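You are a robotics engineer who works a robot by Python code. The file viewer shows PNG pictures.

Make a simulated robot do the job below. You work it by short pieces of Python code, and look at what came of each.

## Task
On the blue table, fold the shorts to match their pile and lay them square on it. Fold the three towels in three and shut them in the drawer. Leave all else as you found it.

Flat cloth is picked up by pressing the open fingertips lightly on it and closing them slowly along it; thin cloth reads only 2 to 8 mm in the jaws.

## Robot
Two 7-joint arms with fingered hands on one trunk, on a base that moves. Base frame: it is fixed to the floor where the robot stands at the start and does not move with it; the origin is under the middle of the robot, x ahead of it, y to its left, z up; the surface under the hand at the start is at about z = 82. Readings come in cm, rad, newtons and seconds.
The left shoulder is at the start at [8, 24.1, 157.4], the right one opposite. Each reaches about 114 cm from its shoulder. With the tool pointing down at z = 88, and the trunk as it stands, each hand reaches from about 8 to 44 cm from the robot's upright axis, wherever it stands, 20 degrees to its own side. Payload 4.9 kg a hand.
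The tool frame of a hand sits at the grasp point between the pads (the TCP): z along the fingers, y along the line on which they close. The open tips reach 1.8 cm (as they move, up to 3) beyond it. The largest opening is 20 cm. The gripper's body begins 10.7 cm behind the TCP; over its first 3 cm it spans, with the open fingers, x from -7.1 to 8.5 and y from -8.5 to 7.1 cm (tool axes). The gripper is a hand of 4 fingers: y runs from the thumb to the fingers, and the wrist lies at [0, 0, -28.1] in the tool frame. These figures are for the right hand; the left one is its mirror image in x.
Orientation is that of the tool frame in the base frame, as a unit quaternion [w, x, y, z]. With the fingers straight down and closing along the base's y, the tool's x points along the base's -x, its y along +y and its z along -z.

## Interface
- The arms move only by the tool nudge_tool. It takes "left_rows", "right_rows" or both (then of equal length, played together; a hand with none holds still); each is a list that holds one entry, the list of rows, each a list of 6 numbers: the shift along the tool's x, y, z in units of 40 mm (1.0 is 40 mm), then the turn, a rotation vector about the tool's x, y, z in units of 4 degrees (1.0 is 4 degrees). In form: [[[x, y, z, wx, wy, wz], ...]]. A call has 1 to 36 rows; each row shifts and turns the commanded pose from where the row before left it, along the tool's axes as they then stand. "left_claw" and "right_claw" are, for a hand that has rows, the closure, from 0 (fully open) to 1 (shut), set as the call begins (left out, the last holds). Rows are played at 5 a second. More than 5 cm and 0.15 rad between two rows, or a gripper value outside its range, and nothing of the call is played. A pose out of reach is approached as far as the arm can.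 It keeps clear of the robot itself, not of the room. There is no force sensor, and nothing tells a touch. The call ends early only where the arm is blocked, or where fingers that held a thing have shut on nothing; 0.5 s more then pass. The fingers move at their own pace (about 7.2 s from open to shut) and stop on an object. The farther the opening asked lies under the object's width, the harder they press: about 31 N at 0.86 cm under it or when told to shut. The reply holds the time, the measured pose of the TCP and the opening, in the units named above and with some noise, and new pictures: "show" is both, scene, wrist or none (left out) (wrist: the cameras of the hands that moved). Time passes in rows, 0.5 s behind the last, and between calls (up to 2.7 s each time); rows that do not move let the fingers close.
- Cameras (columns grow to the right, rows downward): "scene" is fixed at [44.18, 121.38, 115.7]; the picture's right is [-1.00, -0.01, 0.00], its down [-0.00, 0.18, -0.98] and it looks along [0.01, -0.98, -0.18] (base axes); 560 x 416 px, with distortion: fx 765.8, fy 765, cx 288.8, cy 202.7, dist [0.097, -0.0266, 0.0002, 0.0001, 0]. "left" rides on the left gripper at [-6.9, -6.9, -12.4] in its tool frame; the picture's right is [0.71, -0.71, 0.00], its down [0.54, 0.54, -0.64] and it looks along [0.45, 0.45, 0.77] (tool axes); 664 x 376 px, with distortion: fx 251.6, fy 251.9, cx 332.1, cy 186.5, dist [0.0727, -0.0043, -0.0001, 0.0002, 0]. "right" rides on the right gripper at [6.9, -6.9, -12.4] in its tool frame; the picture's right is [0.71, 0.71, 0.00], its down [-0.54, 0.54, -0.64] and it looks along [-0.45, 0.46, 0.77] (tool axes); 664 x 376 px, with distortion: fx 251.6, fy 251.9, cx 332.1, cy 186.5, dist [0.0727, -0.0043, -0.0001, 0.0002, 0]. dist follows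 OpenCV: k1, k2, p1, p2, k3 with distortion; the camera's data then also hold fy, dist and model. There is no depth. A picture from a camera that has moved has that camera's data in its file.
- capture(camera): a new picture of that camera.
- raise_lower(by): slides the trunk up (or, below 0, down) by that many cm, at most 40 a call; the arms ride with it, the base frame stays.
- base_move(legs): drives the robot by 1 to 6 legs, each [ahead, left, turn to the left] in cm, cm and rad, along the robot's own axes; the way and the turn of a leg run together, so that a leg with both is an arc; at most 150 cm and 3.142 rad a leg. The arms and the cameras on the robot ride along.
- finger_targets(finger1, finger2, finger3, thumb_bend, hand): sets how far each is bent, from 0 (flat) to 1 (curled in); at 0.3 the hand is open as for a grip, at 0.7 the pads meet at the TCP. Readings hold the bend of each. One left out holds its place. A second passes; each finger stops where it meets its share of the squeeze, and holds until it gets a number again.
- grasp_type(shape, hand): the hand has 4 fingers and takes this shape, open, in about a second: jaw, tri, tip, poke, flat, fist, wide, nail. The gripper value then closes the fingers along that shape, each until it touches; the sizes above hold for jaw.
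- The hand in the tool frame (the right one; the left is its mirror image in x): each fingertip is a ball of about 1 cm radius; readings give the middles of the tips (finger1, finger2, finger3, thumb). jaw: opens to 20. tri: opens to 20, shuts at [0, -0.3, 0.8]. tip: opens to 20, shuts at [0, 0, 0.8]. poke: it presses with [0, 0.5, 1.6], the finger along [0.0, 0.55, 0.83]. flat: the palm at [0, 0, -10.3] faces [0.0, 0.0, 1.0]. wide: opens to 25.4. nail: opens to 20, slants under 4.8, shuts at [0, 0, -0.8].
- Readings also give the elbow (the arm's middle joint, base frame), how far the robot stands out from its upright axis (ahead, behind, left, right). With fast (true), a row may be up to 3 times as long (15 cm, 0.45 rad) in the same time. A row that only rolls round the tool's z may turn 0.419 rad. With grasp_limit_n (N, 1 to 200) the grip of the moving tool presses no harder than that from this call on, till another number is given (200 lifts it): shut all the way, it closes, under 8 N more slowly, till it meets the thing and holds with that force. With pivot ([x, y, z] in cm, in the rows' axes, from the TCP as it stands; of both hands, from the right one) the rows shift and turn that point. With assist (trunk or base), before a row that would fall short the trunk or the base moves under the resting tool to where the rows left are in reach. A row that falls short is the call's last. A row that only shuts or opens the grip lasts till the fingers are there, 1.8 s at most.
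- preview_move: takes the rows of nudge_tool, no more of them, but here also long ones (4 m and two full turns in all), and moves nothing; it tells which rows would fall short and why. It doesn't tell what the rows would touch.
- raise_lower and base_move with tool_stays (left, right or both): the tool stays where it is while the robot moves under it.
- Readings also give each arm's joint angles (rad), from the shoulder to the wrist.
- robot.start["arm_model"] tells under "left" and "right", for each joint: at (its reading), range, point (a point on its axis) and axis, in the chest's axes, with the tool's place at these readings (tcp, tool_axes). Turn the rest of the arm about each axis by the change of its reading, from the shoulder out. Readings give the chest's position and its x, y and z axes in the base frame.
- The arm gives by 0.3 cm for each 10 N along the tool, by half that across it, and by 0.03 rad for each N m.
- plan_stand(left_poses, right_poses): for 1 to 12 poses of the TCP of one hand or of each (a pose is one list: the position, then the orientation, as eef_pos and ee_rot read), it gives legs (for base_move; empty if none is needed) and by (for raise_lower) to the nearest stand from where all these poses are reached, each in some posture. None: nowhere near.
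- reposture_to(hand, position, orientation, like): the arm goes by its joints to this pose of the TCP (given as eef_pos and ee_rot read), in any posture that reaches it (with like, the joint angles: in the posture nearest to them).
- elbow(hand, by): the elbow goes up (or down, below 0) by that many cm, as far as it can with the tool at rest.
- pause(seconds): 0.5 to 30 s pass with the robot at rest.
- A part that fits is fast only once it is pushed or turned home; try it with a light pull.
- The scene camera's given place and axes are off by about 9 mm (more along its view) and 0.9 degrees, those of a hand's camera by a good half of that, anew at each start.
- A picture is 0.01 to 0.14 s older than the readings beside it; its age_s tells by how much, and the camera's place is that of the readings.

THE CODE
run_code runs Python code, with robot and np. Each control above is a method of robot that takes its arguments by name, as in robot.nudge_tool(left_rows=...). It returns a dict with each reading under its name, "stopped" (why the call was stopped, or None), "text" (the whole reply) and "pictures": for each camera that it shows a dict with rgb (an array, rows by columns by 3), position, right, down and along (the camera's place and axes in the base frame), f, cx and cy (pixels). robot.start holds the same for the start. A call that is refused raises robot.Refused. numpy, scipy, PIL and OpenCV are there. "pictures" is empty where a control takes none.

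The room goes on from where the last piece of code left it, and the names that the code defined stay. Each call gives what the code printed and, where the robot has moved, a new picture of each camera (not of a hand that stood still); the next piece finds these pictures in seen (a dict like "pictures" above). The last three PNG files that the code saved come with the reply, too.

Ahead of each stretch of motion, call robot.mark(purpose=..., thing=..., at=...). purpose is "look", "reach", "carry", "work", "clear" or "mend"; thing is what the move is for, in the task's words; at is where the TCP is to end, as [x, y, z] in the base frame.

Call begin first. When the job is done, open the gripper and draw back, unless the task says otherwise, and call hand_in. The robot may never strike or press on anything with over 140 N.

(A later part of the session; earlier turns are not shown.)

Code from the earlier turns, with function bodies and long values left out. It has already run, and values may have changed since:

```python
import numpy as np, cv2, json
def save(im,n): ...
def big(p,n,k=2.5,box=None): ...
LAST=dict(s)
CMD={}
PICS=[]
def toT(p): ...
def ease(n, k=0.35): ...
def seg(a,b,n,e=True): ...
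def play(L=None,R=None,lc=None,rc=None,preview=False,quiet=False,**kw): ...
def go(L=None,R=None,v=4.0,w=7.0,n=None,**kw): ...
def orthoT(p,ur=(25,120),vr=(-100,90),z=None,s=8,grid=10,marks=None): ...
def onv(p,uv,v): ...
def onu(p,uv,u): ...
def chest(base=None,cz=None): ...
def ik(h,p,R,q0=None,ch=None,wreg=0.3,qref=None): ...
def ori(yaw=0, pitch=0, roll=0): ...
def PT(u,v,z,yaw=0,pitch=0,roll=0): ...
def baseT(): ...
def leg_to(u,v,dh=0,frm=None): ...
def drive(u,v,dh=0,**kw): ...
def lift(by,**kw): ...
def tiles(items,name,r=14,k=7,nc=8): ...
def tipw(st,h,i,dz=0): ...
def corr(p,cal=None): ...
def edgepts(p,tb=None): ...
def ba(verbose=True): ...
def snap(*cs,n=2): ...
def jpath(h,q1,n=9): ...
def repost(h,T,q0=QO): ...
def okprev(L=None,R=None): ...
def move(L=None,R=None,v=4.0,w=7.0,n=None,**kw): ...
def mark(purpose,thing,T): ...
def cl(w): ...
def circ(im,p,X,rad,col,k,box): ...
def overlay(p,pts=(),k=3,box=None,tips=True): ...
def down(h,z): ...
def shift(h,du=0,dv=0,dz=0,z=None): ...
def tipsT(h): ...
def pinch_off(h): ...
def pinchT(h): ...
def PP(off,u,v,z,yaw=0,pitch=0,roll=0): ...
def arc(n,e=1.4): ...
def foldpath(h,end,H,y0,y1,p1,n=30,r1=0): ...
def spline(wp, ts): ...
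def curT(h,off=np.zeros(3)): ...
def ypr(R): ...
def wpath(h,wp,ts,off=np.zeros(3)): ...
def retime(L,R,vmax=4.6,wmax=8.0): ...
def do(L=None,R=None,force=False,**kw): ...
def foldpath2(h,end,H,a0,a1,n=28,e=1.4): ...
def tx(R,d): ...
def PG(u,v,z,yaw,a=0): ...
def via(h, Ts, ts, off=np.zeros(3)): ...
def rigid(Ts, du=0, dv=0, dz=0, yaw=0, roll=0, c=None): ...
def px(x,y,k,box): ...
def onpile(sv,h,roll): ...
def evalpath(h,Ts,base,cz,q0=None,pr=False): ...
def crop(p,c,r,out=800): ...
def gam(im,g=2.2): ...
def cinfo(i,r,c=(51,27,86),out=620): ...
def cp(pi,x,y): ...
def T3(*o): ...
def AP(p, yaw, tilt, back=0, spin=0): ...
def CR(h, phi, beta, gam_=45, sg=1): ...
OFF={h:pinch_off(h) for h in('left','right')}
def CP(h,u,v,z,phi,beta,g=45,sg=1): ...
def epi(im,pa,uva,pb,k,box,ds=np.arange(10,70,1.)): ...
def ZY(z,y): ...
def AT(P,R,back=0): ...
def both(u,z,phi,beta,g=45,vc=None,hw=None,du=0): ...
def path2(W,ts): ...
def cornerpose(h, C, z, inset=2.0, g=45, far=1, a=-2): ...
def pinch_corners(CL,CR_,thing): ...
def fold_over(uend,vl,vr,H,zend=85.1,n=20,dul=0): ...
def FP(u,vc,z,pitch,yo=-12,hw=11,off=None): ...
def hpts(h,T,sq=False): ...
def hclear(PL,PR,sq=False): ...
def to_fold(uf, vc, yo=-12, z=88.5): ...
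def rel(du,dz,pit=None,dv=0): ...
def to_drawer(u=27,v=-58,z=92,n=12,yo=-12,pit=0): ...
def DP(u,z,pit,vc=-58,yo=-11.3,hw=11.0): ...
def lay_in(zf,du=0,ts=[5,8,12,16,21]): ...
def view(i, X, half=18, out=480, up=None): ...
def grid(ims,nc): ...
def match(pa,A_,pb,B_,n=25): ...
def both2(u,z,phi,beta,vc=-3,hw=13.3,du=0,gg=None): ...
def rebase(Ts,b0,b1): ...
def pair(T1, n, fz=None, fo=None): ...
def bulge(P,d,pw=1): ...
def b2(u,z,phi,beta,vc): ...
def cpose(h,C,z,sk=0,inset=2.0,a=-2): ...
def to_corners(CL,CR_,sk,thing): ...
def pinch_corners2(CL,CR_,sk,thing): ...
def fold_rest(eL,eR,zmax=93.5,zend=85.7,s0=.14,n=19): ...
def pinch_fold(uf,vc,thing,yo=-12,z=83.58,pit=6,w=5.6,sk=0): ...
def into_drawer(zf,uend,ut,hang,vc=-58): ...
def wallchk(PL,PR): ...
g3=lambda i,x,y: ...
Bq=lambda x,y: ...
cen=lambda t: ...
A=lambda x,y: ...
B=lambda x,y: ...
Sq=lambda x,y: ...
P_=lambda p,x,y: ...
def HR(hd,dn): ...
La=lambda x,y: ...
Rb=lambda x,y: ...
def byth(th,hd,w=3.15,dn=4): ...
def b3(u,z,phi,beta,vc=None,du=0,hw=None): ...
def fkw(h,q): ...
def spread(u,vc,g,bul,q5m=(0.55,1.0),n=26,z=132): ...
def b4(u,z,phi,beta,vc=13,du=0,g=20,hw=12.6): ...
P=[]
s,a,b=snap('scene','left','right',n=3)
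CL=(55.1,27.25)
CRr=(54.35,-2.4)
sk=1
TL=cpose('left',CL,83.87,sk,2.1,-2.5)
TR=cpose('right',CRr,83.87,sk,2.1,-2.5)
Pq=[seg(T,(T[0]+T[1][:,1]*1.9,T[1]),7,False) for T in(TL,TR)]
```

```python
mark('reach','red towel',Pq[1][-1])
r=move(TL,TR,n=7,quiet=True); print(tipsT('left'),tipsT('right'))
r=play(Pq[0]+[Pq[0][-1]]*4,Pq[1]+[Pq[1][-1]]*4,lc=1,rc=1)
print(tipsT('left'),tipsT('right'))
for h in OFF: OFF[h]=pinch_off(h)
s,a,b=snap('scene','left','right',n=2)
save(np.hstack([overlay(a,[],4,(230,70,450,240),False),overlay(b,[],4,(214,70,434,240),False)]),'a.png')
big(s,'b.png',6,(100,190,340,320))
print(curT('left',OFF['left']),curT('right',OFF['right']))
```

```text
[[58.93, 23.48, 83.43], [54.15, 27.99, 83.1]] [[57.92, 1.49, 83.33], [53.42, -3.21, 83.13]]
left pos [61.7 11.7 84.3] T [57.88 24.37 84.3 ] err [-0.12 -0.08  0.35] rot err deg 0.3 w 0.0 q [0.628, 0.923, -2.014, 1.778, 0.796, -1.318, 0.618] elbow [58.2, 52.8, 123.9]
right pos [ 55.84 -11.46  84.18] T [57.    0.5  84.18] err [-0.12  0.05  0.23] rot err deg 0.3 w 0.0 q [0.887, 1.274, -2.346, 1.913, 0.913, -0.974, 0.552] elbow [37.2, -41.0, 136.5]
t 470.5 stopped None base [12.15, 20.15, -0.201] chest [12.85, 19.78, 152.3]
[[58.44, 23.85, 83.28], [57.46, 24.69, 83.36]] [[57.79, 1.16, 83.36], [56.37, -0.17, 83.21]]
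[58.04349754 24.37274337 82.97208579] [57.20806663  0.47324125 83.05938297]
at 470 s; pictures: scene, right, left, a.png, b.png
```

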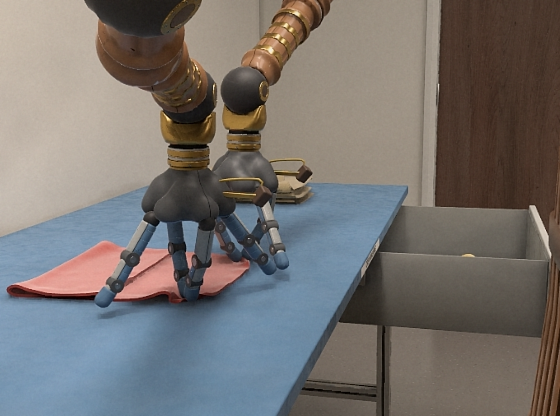

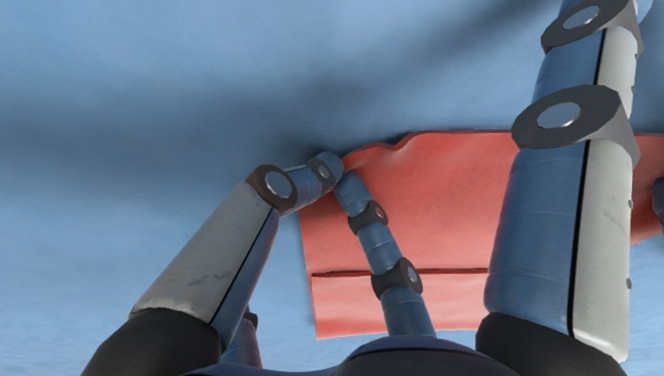

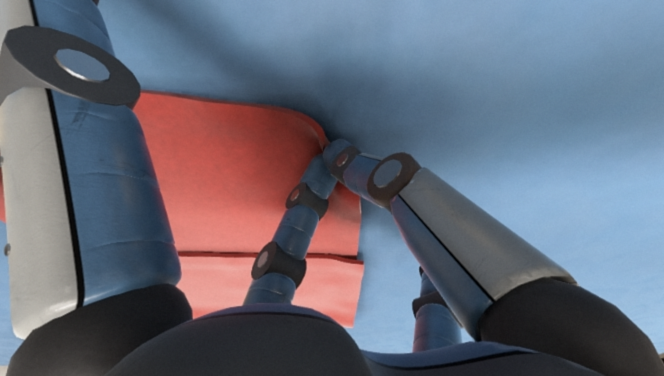

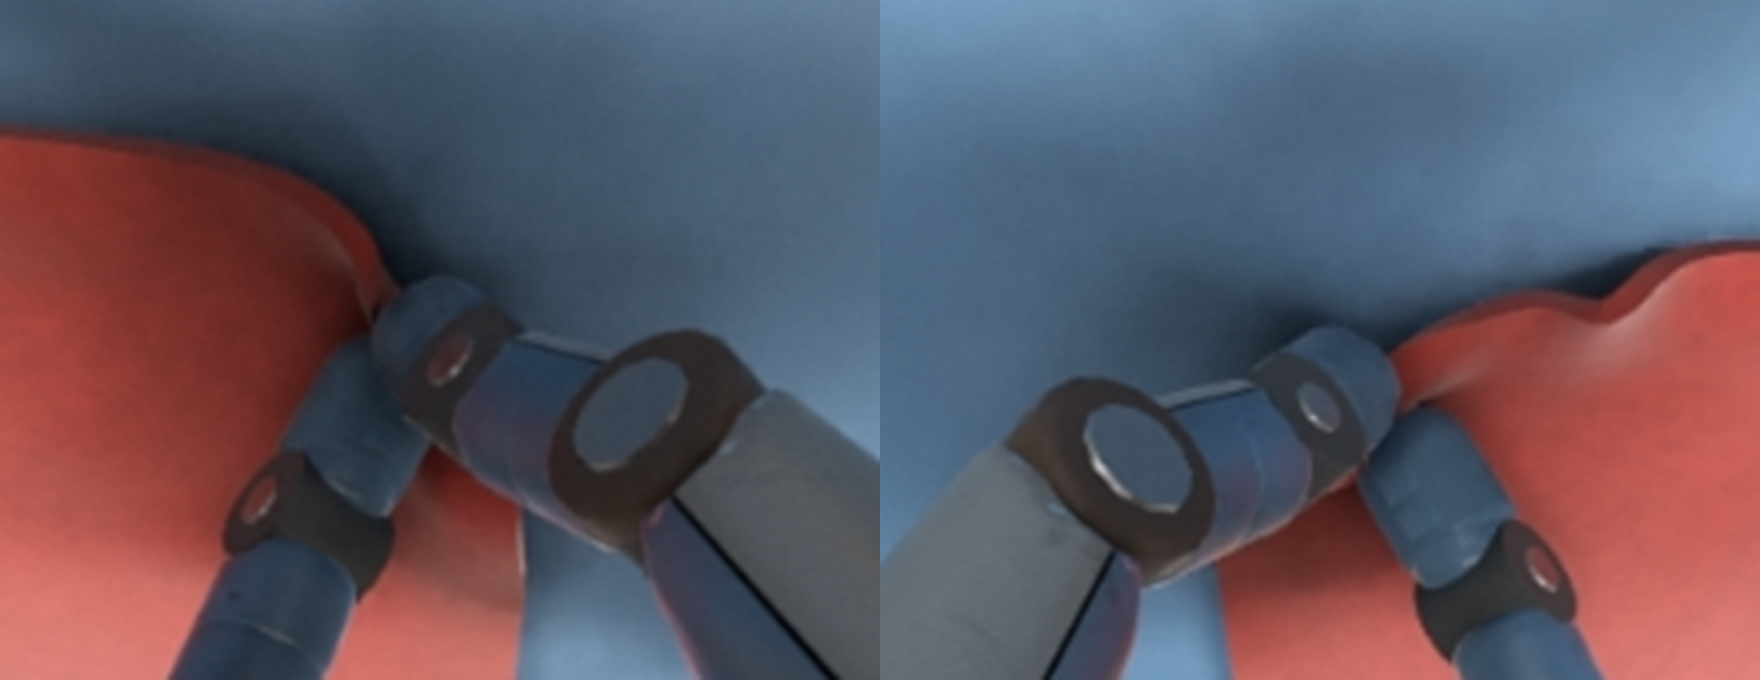

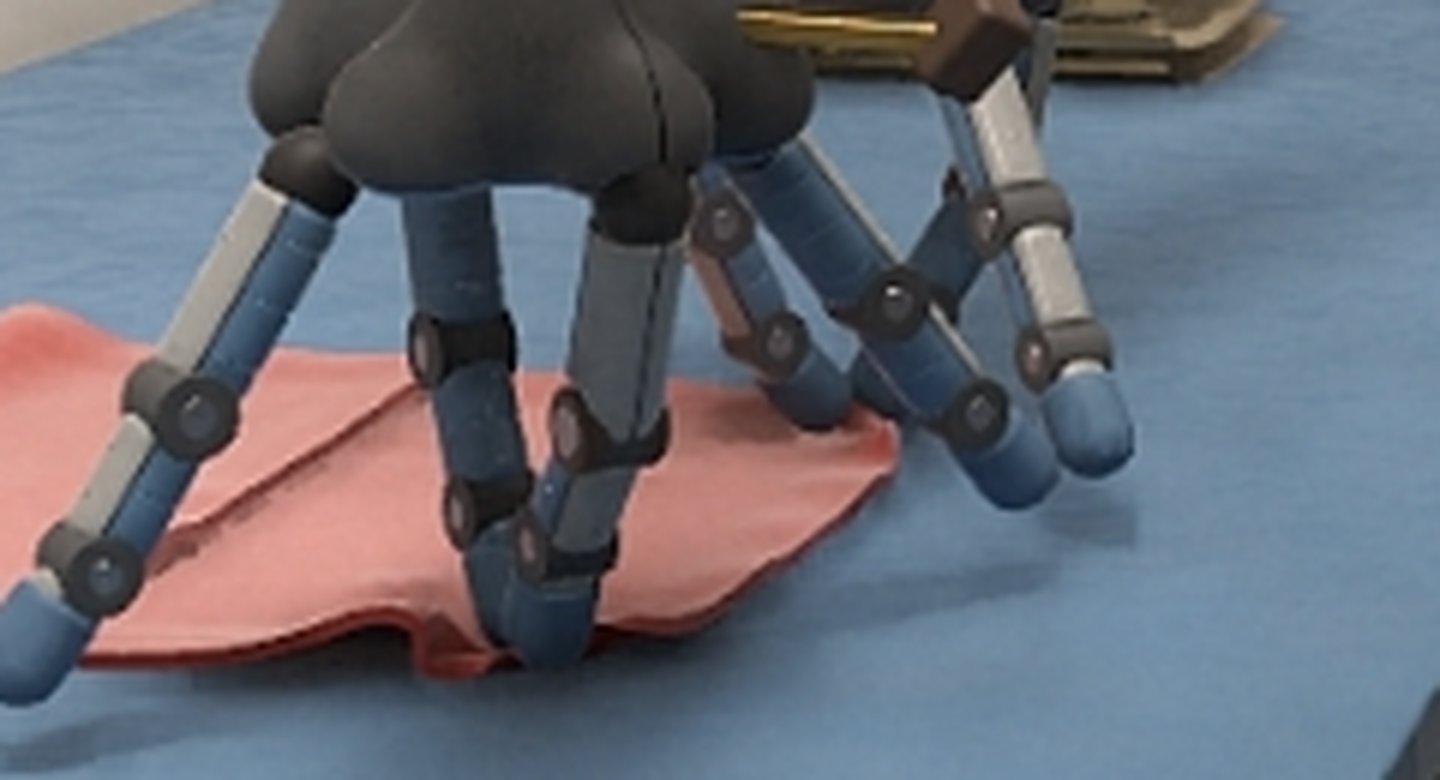

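```python
for i in range(4):
    p=snap('left',n=1)
    print([np.round(np.linalg.norm(np.array(LAST[h+'_fingertips'])[1]-np.array(LAST[h+'_fingertips'])[3]),2) for h in('left','right')], LAST['left_fingertips'],[ (k,LAST[k]) for k in LAST if 'bend' in k])
s,a,b=snap('scene','left','right',n=6)
save(gam(np.hstack([overlay(a,[],8,(290,110,390,220),False),overlay(b,[],8,(280,120,380,230),False)]),0.6),'a.png')
save(gam(overlay(s,[],14,(150,270,230,315),False),0.7),'b.png')
```

```text
[np.float64(1.3), np.float64(1.95)] [[-13.64, 0.01, -0.51], [0.01, 0.72, 1.06], [12.91, 0.06, 0.14], [-0.06, -0.57, 0.91]] [('left_bend', [0.11, 0.69, 0.16, 0.7]), ('right_bend', [0.13, 0.7, 0.14, 0.7])]
[np.float64(1.3), np.float64(1.95)] [[-13.64, 0.01, -0.51], [0.01, 0.72, 1.06], [12.91, 0.06, 0.14], [-0.06, -0.57, 0.91]] [('left_bend', [0.11, 0.69, 0.16, 0.7]), ('right_bend', [0.13, 0.7, 0.14, 0.7])]
[np.float64(1.3), np.float64(1.95)] [[-13.64, 0.01, -0.51], [0.01, 0.72, 1.06], [12.91, 0.06, 0.14], [-0.06, -0.57, 0.91]] [('left_bend', [0.11, 0.69, 0.16, 0.7]), ('right_bend', [0.13, 0.7, 0.14, 0.7])]
[np.float64(1.3), np.float64(1.95)] [[-13.64, 0.01, -0.51], [0.01, 0.72, 1.06], [12.91, 0.06, 0.14], [-0.06, -0.57, 0.91]] [('left_bend', [0.11, 0.69, 0.16, 0.7]), ('right_bend', [0.13, 0.7, 0.14, 0.7])]
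at 470 s; pictures: a.png, b.png
```

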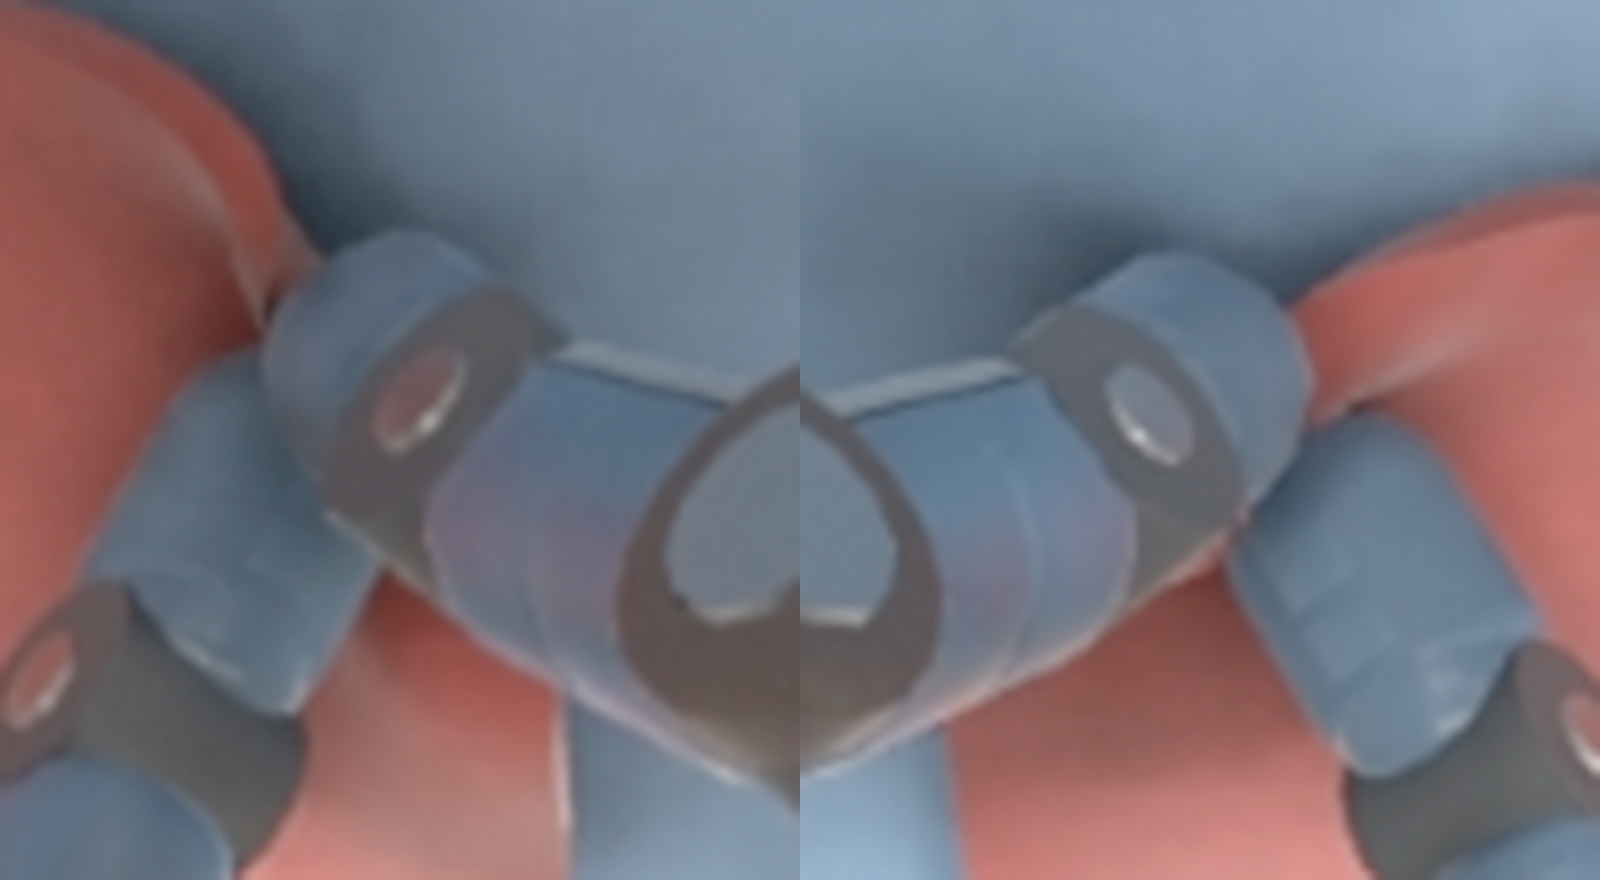

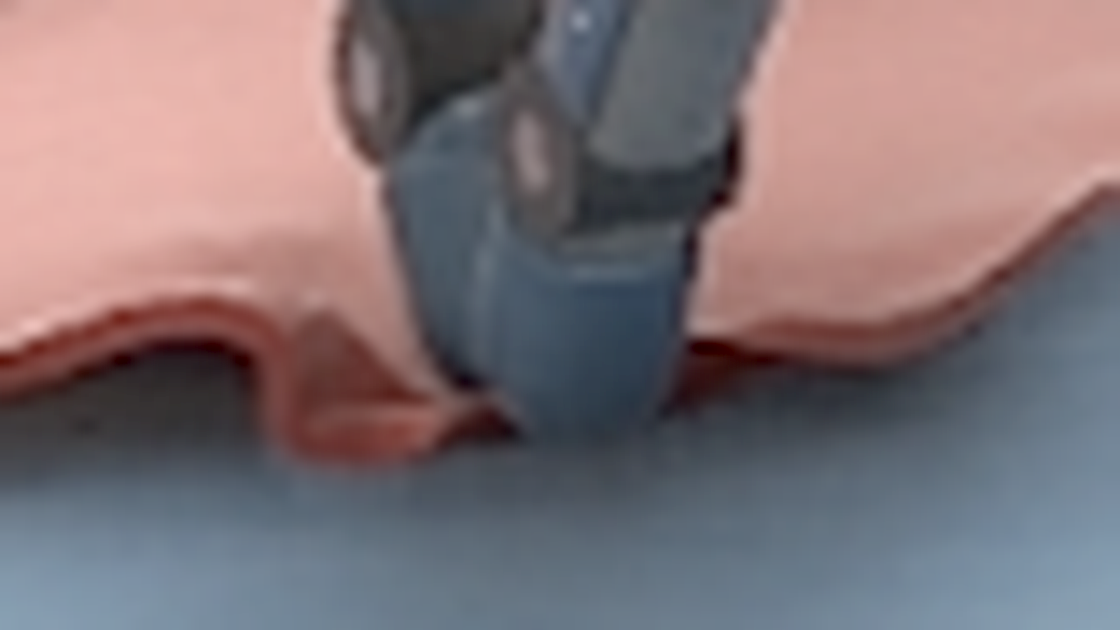

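```python
last=None
for i,p in enumerate(PICS):
    st=p.get('state')
    if not st or st['clock']==last: continue
    last=st['clock']
    d=[round(float(np.linalg.norm(np.array(st[h+'_fingertips'])[1]-np.array(st[h+'_fingertips'])[3])),2) for h in('left','right')]
    if min(d)<2.6:
        print(i,st['clock'],d,[toT(tipw(st,h,1)).round(0).tolist() for h in('left','right')])
```

```text
17 47.3 [1.88, 1.92] [[92.0, -2.0, 83.0], [101.0, -36.0, 83.0]]
20 51.4 [1.88, 2.02] [[69.0, -2.0, 96.0], [66.0, -36.0, 102.0]]
23 54.8 [1.88, 2.02] [[56.0, -2.0, 84.0], [48.0, -36.0, 84.0]]
38 76.8 [2.15, 9.94] [[63.0, 3.0, 84.0], [53.0, -59.0, 100.0]]
40 79.2 [2.25, 9.94] [[63.0, -7.0, 95.0], [53.0, -59.0, 100.0]]
42 82.2 [2.25, 9.94] [[63.0, -34.0, 93.0], [53.0, -59.0, 100.0]]
45 84.9 [2.25, 9.94] [[63.0, -42.0, 85.0], [53.0, -59.0, 100.0]]
54 102.0 [2.28, 2.31] [[69.0, -22.0, 84.0], [50.0, -19.0, 83.0]]
57 105.2 [2.28, 2.31] [[69.0, -28.0, 97.0], [51.0, -24.0, 96.0]]
60 112.3 [2.25, 2.21] [[75.0, -35.0, 112.0], [56.0, -34.0, 112.0]]
63 121.6 [2.13, 2.32] [[86.0, -69.0, 97.0], [67.0, -68.0, 97.0]]
66 124.2 [2.13, 2.32] [[84.0, -59.0, 87.0], [66.0, -58.0, 86.0]]
78 144.5 [7.99, 1.33] [[33.0, -50.0, 105.0], [34.0, -58.0, 69.0]]
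80 148.2 [7.99, 1.24] [[33.0, -50.0, 105.0], [12.0, -58.0, 69.0]]
83 151.0 [7.99, 1.24] [[33.0, -50.0, 105.0], [0.0, -58.0, 69.0]]
86 152.5 [7.99, 1.35] [[33.0, -50.0, 105.0], [-2.0, -58.0, 69.0]]
96 172.0 [2.14, 2.04] [[50.0, 37.0, 86.0], [53.0, 16.0, 83.0]]
99 175.5 [2.11, 1.91] [[54.0, 35.0, 106.0], [54.0, 11.0, 106.0]]
102 185.0 [6.96, 1.91] [[57.0, 24.0, 111.0], [56.0, 2.0, 136.0]]
108 194.0 [5.54, 1.91] [[50.0, 12.0, 111.0], [56.0, 2.0, 136.0]]
114 198.5 [7.05, 1.91] [[54.0, 7.0, 111.0], [56.0, 2.0, 136.0]]
116 203.2 [1.98, 1.91] [[53.0, 6.0, 110.0], [56.0, 2.0, 136.0]]
118 206.8 [1.97, 1.91] [[51.0, 12.0, 116.0], [54.0, -5.0, 135.0]]
121 213.8 [2.06, 1.91] [[45.0, 10.0, 131.0], [45.0, -16.0, 131.0]]
127 221.8 [2.06, 1.84] [[79.0, 11.0, 97.0], [79.0, -16.0, 97.0]]
130 226.4 [1.98, 1.87] [[67.0, 11.0, 85.0], [66.0, -15.0, 85.0]]
136 239.4 [2.0, 2.02] [[49.0, 11.0, 83.0], [48.0, -13.0, 83.0]]
138 244.3 [2.0, 1.84] [[71.0, 11.0, 85.0], [71.0, -15.0, 85.0]]
147 253.4 [2.31, 2.3] [[64.0, 9.0, 84.0], [64.0, -13.0, 84.0]]
150 257.6 [2.18, 2.26] [[61.0, 9.0, 103.0], [61.0, -13.0, 103.0]]
153 266.5 [2.24, 2.26] [[29.0, -47.0, 87.0], [29.0, -69.0, 87.0]]
156 271.7 [2.3, 2.24] [[19.0, -47.0, 66.0], [19.0, -69.0, 66.0]]
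172 291.2 [1.9, 1.65] [[81.0, 57.0, 84.0], [58.0, 51.0, 85.0]]
175 293.8 [1.9, 1.65] [[81.0, 57.0, 96.0], [57.0, 50.0, 97.0]]
178 299.4 [1.76, 1.65] [[54.0, 32.0, 132.0], [48.0, 7.0, 132.0]]
181 302.8 [1.76, 1.65] [[47.0, 10.0, 132.0], [46.0, -16.0, 132.0]]
184 309.2 [1.76, 1.65] [[79.0, 10.0, 98.0], [79.0, -16.0, 98.0]]
187 314.2 [1.76, 1.65] [[69.0, 11.0, 85.0], [67.0, -15.0, 85.0]]
190 318.2 [1.77, 1.65] [[84.0, 10.0, 96.0], [82.0, -16.0, 96.0]]
193 322.9 [1.74, 1.47] [[69.0, 11.0, 85.0], [66.0, -15.0, 86.0]]
199 334.0 [2.02, 1.25] [[51.0, 12.0, 83.0], [48.0, -13.0, 83.0]]
202 335.4 [2.04, 1.78] [[54.0, 11.0, 88.0], [52.0, -13.0, 88.0]]
205 341.1 [2.04, 2.0] [[54.0, 11.0, 88.0], [49.0, -11.0, 83.0]]
207 343.4 [2.04, 2.0] [[54.0, 11.0, 88.0], [53.0, -12.0, 88.0]]
209 348.3 [1.95, 1.8] [[76.0, 10.0, 86.0], [75.0, -15.0, 86.0]]
215 360.4 [2.51, 2.38] [[69.0, 8.0, 84.0], [68.0, -14.0, 84.0]]
218 364.9 [2.44, 2.49] [[62.0, 9.0, 102.0], [61.0, -13.0, 102.0]]
221 376.7 [2.27, 2.33] [[20.0, -47.0, 67.0], [21.0, -69.0, 67.0]]
233 395.5 [5.99, 1.42] [[86.0, 50.0, 95.0], [85.0, 21.0, 87.0]]
235 396.8 [5.99, 1.42] [[86.0, 50.0, 95.0], [83.0, 22.0, 89.0]]
249 411.9 [2.0, 6.84] [[85.0, 38.0, 83.0], [66.0, 5.0, 100.0]]
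250 414.0 [2.0, 6.84] [[83.0, 38.0, 92.0], [66.0, 5.0, 100.0]]
252 419.8 [2.02, 6.34] [[61.0, 27.0, 136.0], [57.0, 6.0, 114.0]]
258 426.7 [2.02, 5.09] [[61.0, 27.0, 136.0], [66.0, 20.0, 113.0]]
261 429.0 [2.02, 5.09] [[61.0, 27.0, 136.0], [64.0, 25.0, 112.0]]
267 433.5 [2.02, 5.09] [[61.0, 27.0, 136.0], [64.0, 26.0, 112.0]]
270 438.6 [2.02, 1.98] [[61.0, 27.0, 136.0], [62.0, 25.0, 112.0]]
273 446.0 [2.02, 1.87] [[56.0, 25.0, 132.0], [56.0, 1.0, 132.0]]
279 455.6 [2.02, 1.88] [[91.0, 25.0, 94.0], [91.0, 0.0, 94.0]]
285 460.3 [2.01, 1.88] [[75.0, 24.0, 86.0], [75.0, 0.0, 86.0]]
288 461.3 [2.01, 1.88] [[74.0, 24.0, 85.0], [75.0, 0.0, 85.0]]
294 470.5 [1.3, 1.95] [[58.0, 24.0, 83.0], [58.0, 1.0, 83.0]]
at 470 s; pictures: none, as the robot has not moved
```

```python
T0=CMD['left']; y=T0[1][:,1].copy(); y[2]=0; y/=np.linalg.norm(y)
T1=(T0[0]-y*3.3+[0,0,.08],T0[1]); T2=(T1[0]+[0,0,1.6]-y*.1,T0[1])
mark('mend','red towel',T2)
P=seg(T0,T1,6)+seg(T1,T2,3)
r=play(P,None,quiet=True)
T3_=cpose('left',CL,85.6,sk,2.1,-1.5)
r=play(seg(T2,T3_,7),None,lc=cl(4.6))
s,a=snap('scene','left',n=3)
save(np.hstack([orthoT(a,(50,76),(13,33),82.35,30,2)]),'c.png')
big(s,'b.png',6,(100,190,340,320)); print(tipsT('left'))
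```

```text
left pos [60.67 13.21 85.54] T [56.55 25.63 85.54] err [-0.09 -0.14 -0.06] rot err deg 0.2 w 4.71 q [0.663, 0.934, -2.025, 1.834, 0.805, -1.363, 0.628] elbow [58.0, 54.1, 124.2]
t 475.2 stopped None base [12.15, 20.15, -0.201] chest [12.91, 19.79, 152.3]
[[58.94, 23.35, 84.86], [54.12, 27.91, 84.63]]
at 475 s; pictures: scene, left, c.png, b.png
```

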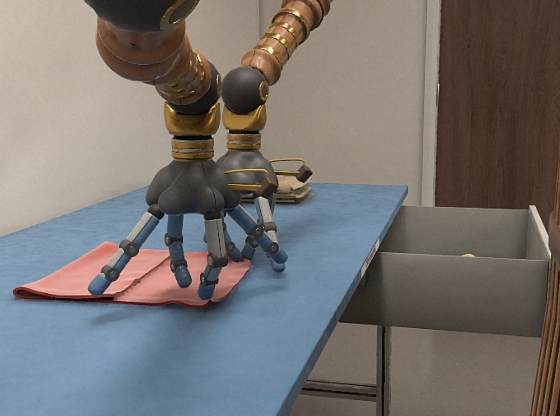

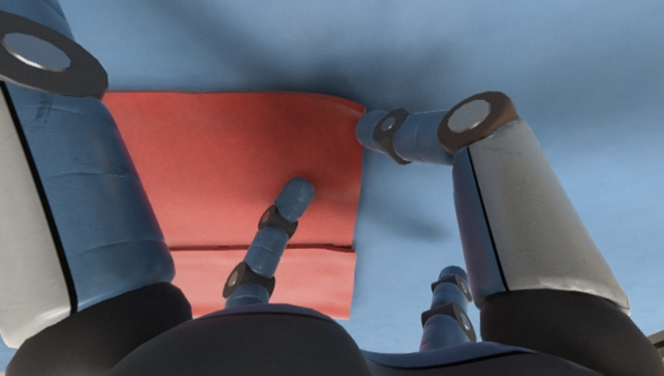

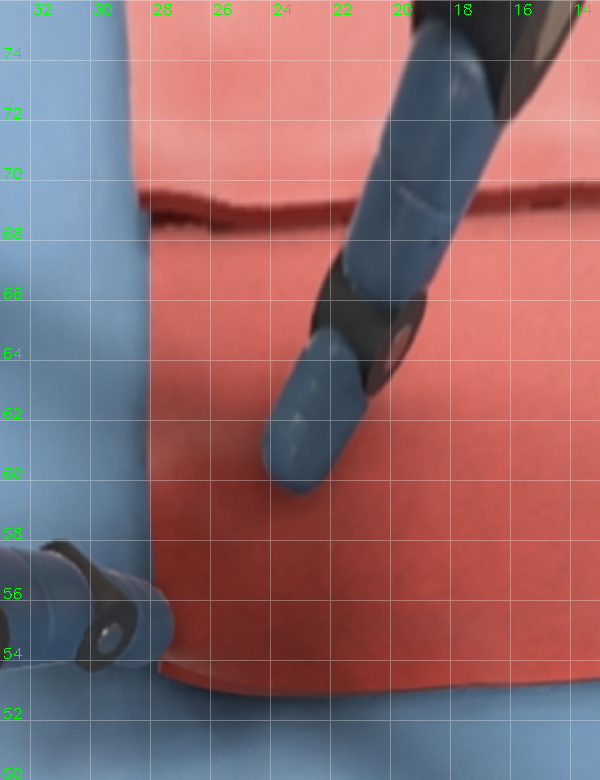

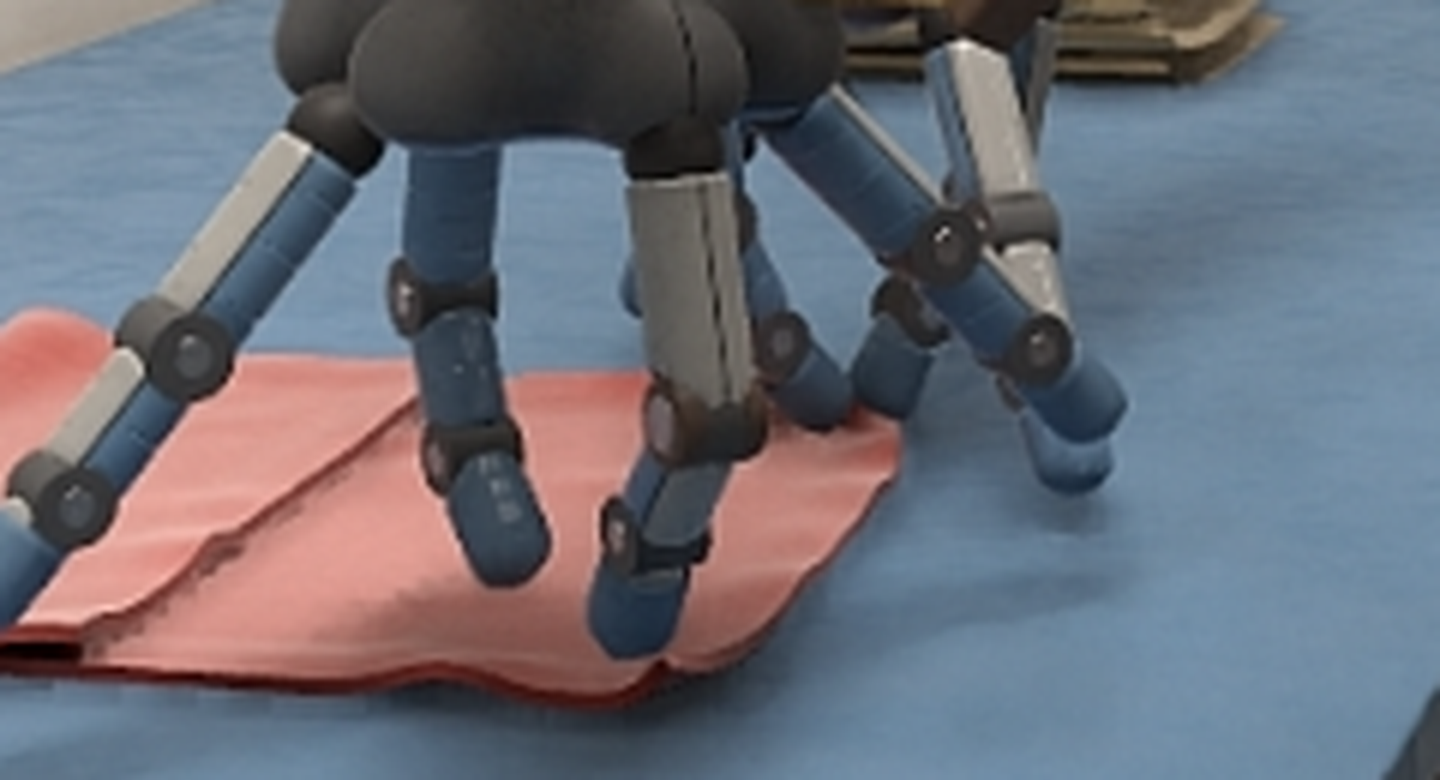

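```python
CL=(53.15,27.65)
TL=cpose('left',CL,83.88,3,1.95,-0.9)
Pq=seg(TL,(TL[0]+TL[1][:,1]*1.9,TL[1]),7,False)
print(hclear([TL]+Pq,[CMD['right']]*8,False))
mark('mend','red towel',Pq[-1])
Tm=(TL[0]+[0,0,1.3],TL[1])
r=play(via('left',[Tm,TL],[4,8]),None,quiet=True); print(tipsT('left'))
r=play(Pq+[Pq[-1]]*4,None,lc=1)
print(tipsT('left'),tipsT('right'))
print([np.round(np.linalg.norm(np.array(LAST[h+'_fingertips'])[1]-np.array(LAST[h+'_fingertips'])[3]),2) for h in('left','right')])
for h in OFF: OFF[h]=pinch_off(h)
s,a,b=snap('scene','left','right',n=2)
save(np.hstack([overlay(a,[],4,(230,70,450,240),False),overlay(b,[],4,(214,70,434,240),False)]),'a.png')
big(s,'b.png',6,(0,190,280,320))
save(np.hstack([orthoT(p,(45,100),(-12,38),82.7,10,5) for p in (s,a,b)]),'c.png')
print(curT('left',OFF['left']),curT('right',OFF['right']))
```

```text
[2.8 2.5 2.3 2.1 1.9 1.6 1.4 1.2]
[[56.98, 24.0, 83.45], [52.09, 28.39, 83.13]]
left pos [60.01 12.61 84.06] T [56.03 24.91 84.06] err [-0.01 -0.17  0.15] rot err deg 0.1 w 0.0 q [0.644, 0.906, -2.026, 1.798, 0.792, -1.356, 0.656] elbow [57.5, 53.1, 123.3]
t 479.7 stopped None base [12.15, 20.14, -0.201] chest [12.87, 19.77, 152.35]
[[56.72, 24.22, 83.33], [55.5, 25.42, 83.17]] [[57.77, 1.16, 83.37], [56.35, -0.17, 83.22]]
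[np.float64(1.72), np.float64(1.95)]
[56.08843035 24.98404094 83.09659372] [57.20806663  0.47324125 83.05938297]
at 480 s; pictures: scene, left, a.png, b.png, c.png
```

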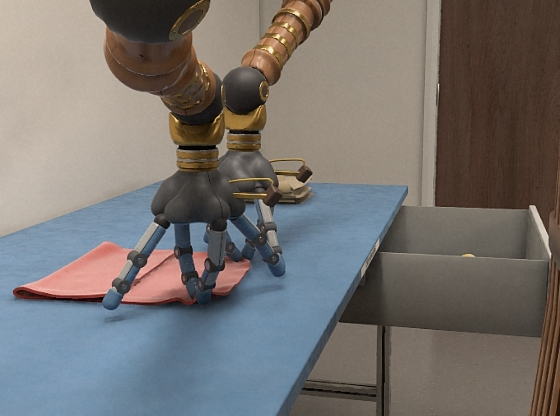

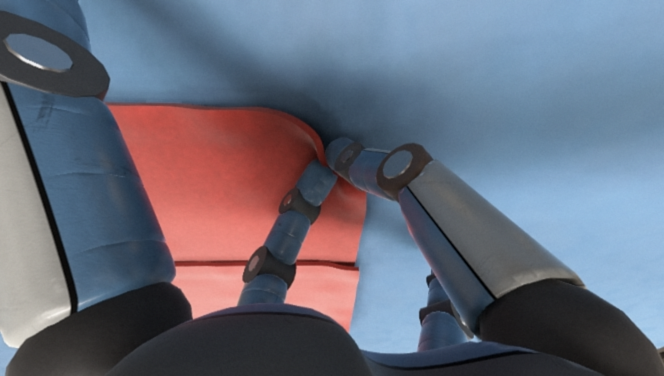

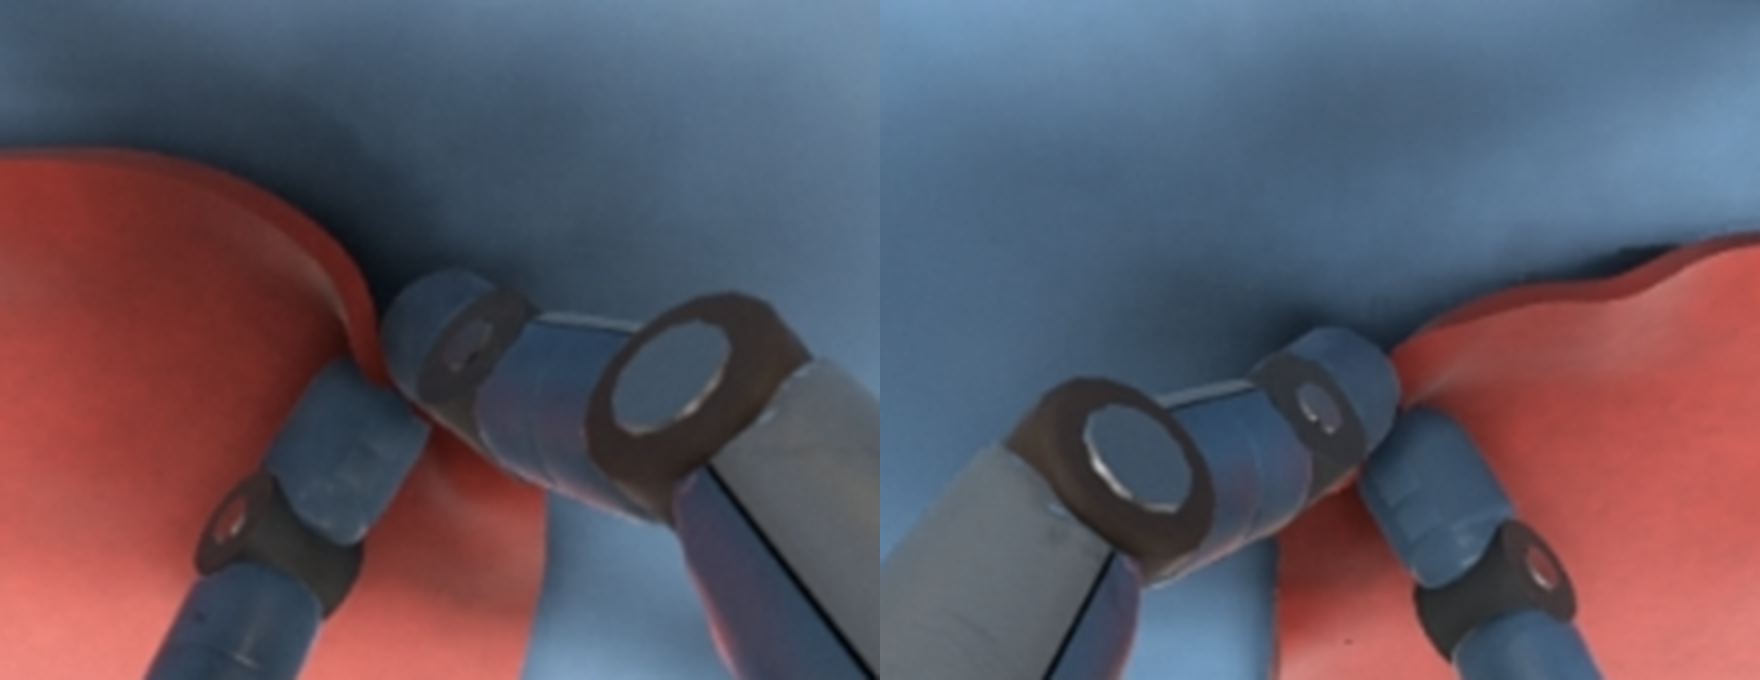

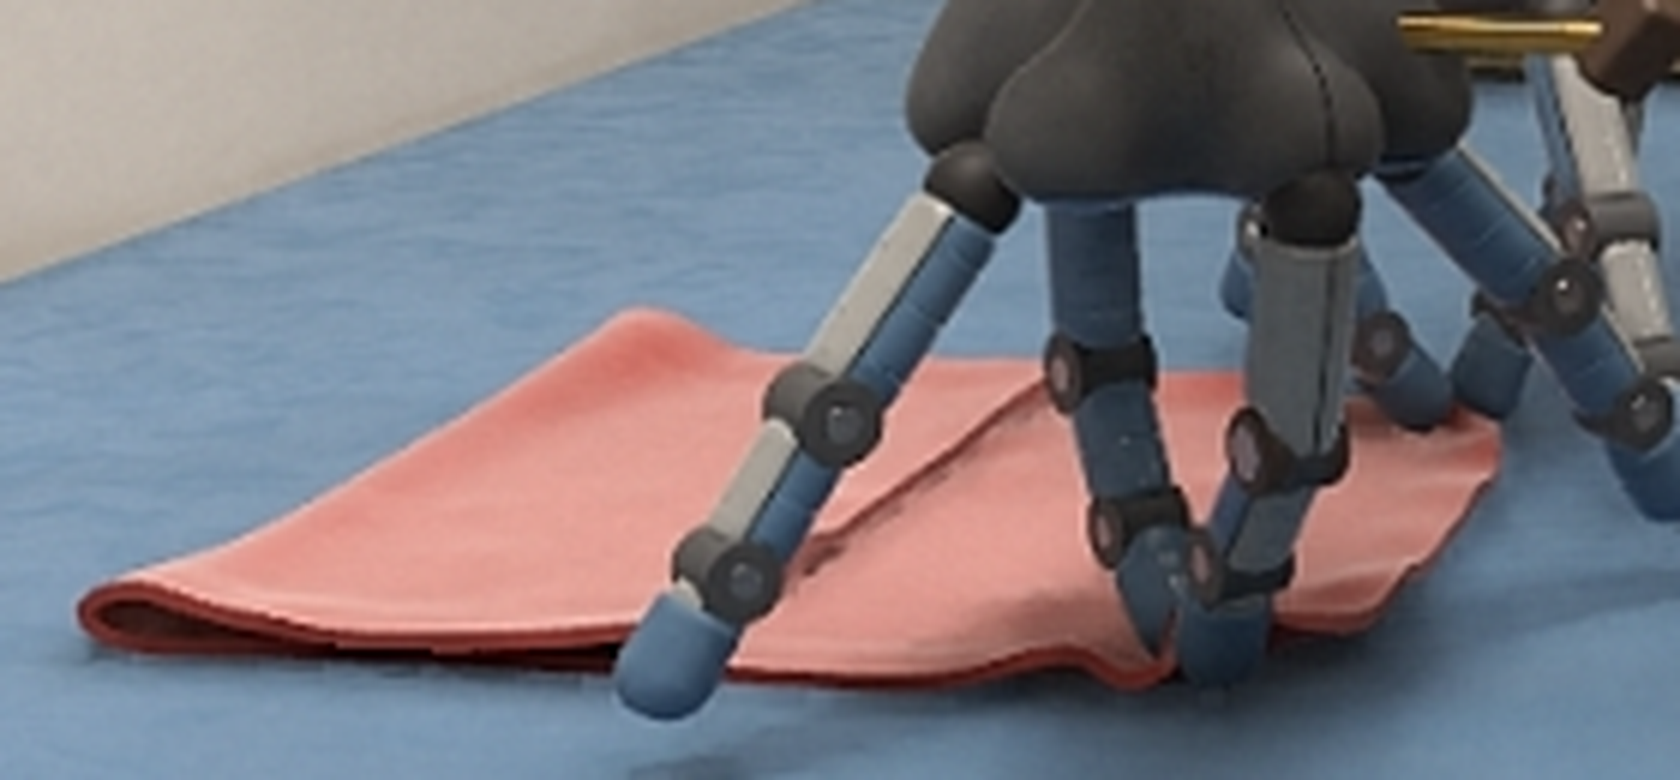

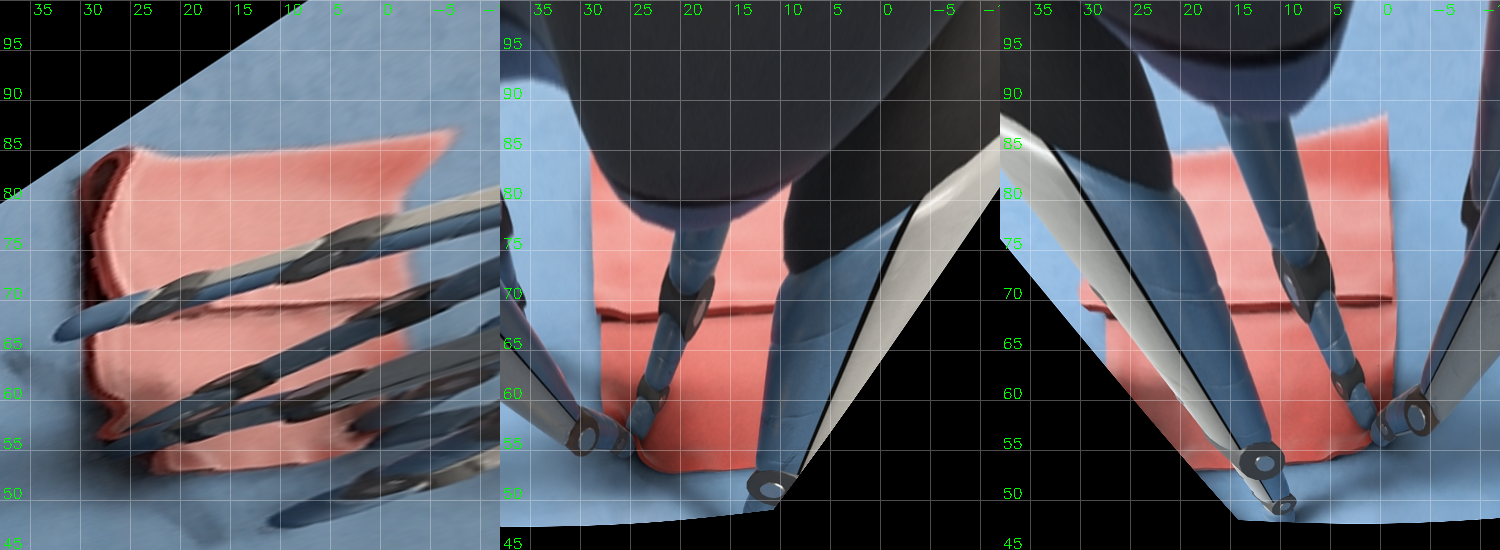

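```python
PL,PR=fold_over(81.0,27.1,1.3,10,zend=85.7,n=22,dul=-.4)
print(hclear(PL,PR,True)); print([toT(P[0][0]).round(1) for P in(PL,PR)])
for h,P in(('left',PL),('right',PR)):
    print(h,[round(float((hpts(h,T,True)[0][:,2]-hpts(h,T,True)[1]).min()),1) for T in P], evalpath(h,P,baseT(),152.4))
print([round(float(np.linalg.norm(a_[0]+a_[1]@OFF['left']-b_[0]-b_[1]@OFF['right'])),1) for a_,b_ in zip(PL,PR)])
```

```text
[5.8 5.8 5.8 5.6 5.3 4.8 4.1 3.4 2.7 2.2 2.1 2.4 3.  3.8 4.7 5.5 6.2 6.7 6.9 7.  7.  7. ]
[array([56.1, 25.1, 84.4]), array([57.3,  0.5, 84.5])]
left [82.2, 83.0, 84.0, 84.8, 85.6, 86.2, 86.8, 87.2, 87.6, 88.0, 88.5, 88.4, 88.4, 88.3, 88.2, 87.9, 87.6, 86.6, 85.6, 84.8, 84.1, 83.6] (np.float64(0.59), np.float64(0.0))
right [82.3, 83.0, 84.0, 84.9, 85.7, 86.3, 86.8, 87.3, 87.7, 88.1, 88.6, 88.5, 88.4, 88.4, 88.2, 88.0, 87.6, 86.7, 85.7, 84.8, 84.1, 83.6] (np.float64(0.42), np.float64(0.0))
[24.5, 24.6, 24.6, 24.6, 24.7, 24.8, 24.8, 24.9, 25.0, 25.1, 25.2, 25.3, 25.4, 25.4, 25.5, 25.6, 25.6, 25.7, 25.8, 25.8, 25.8, 25.8]
at 480 s; pictures: none, as the robot has not moved
```

```python
mark('work','red towel',PR[-1])
r=do(PL,PR)
print([np.round(np.linalg.norm(np.array(LAST[h+'_fingertips'])[1]-np.array(LAST[h+'_fingertips'])[3]),2) for h in('left','right')])
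s,a,b=snap('scene','left','right',n=3)
big(s,'b.png',7,(0,200,200,320))
save(np.hstack([orthoT(p,(55,100),(-12,38),83.2,10,5) for p in (s,a,b)]),'c.png')
```

```text
left pos [84.58  9.6  86.45] T [80.69 27.12 86.45] err [ 0.01 -0.07 -0.06] rot err deg 0.3 w 0.0 q [0.309, 0.963, -1.468, 0.939, 1.272, -1.332, 1.389] elbow [62.3, 41.7, 127.19]
right pos [ 79.95 -15.93  86.56] T [81.51  1.18 86.56] err [-0.08  0.01 -0.01] rot err deg 0.4 w 0.0 q [0.51, 1.251, -2.053, 0.986, 1.831, -1.072, 1.203] elbow [49.3, -29.9, 136.6]
t 485.1 stopped None base [12.14, 20.15, -0.201] chest [13.18, 19.73, 152.4]
[np.float64(1.75), np.float64(1.75)]
at 485 s; pictures: scene, right, left, b.png, c.png
```

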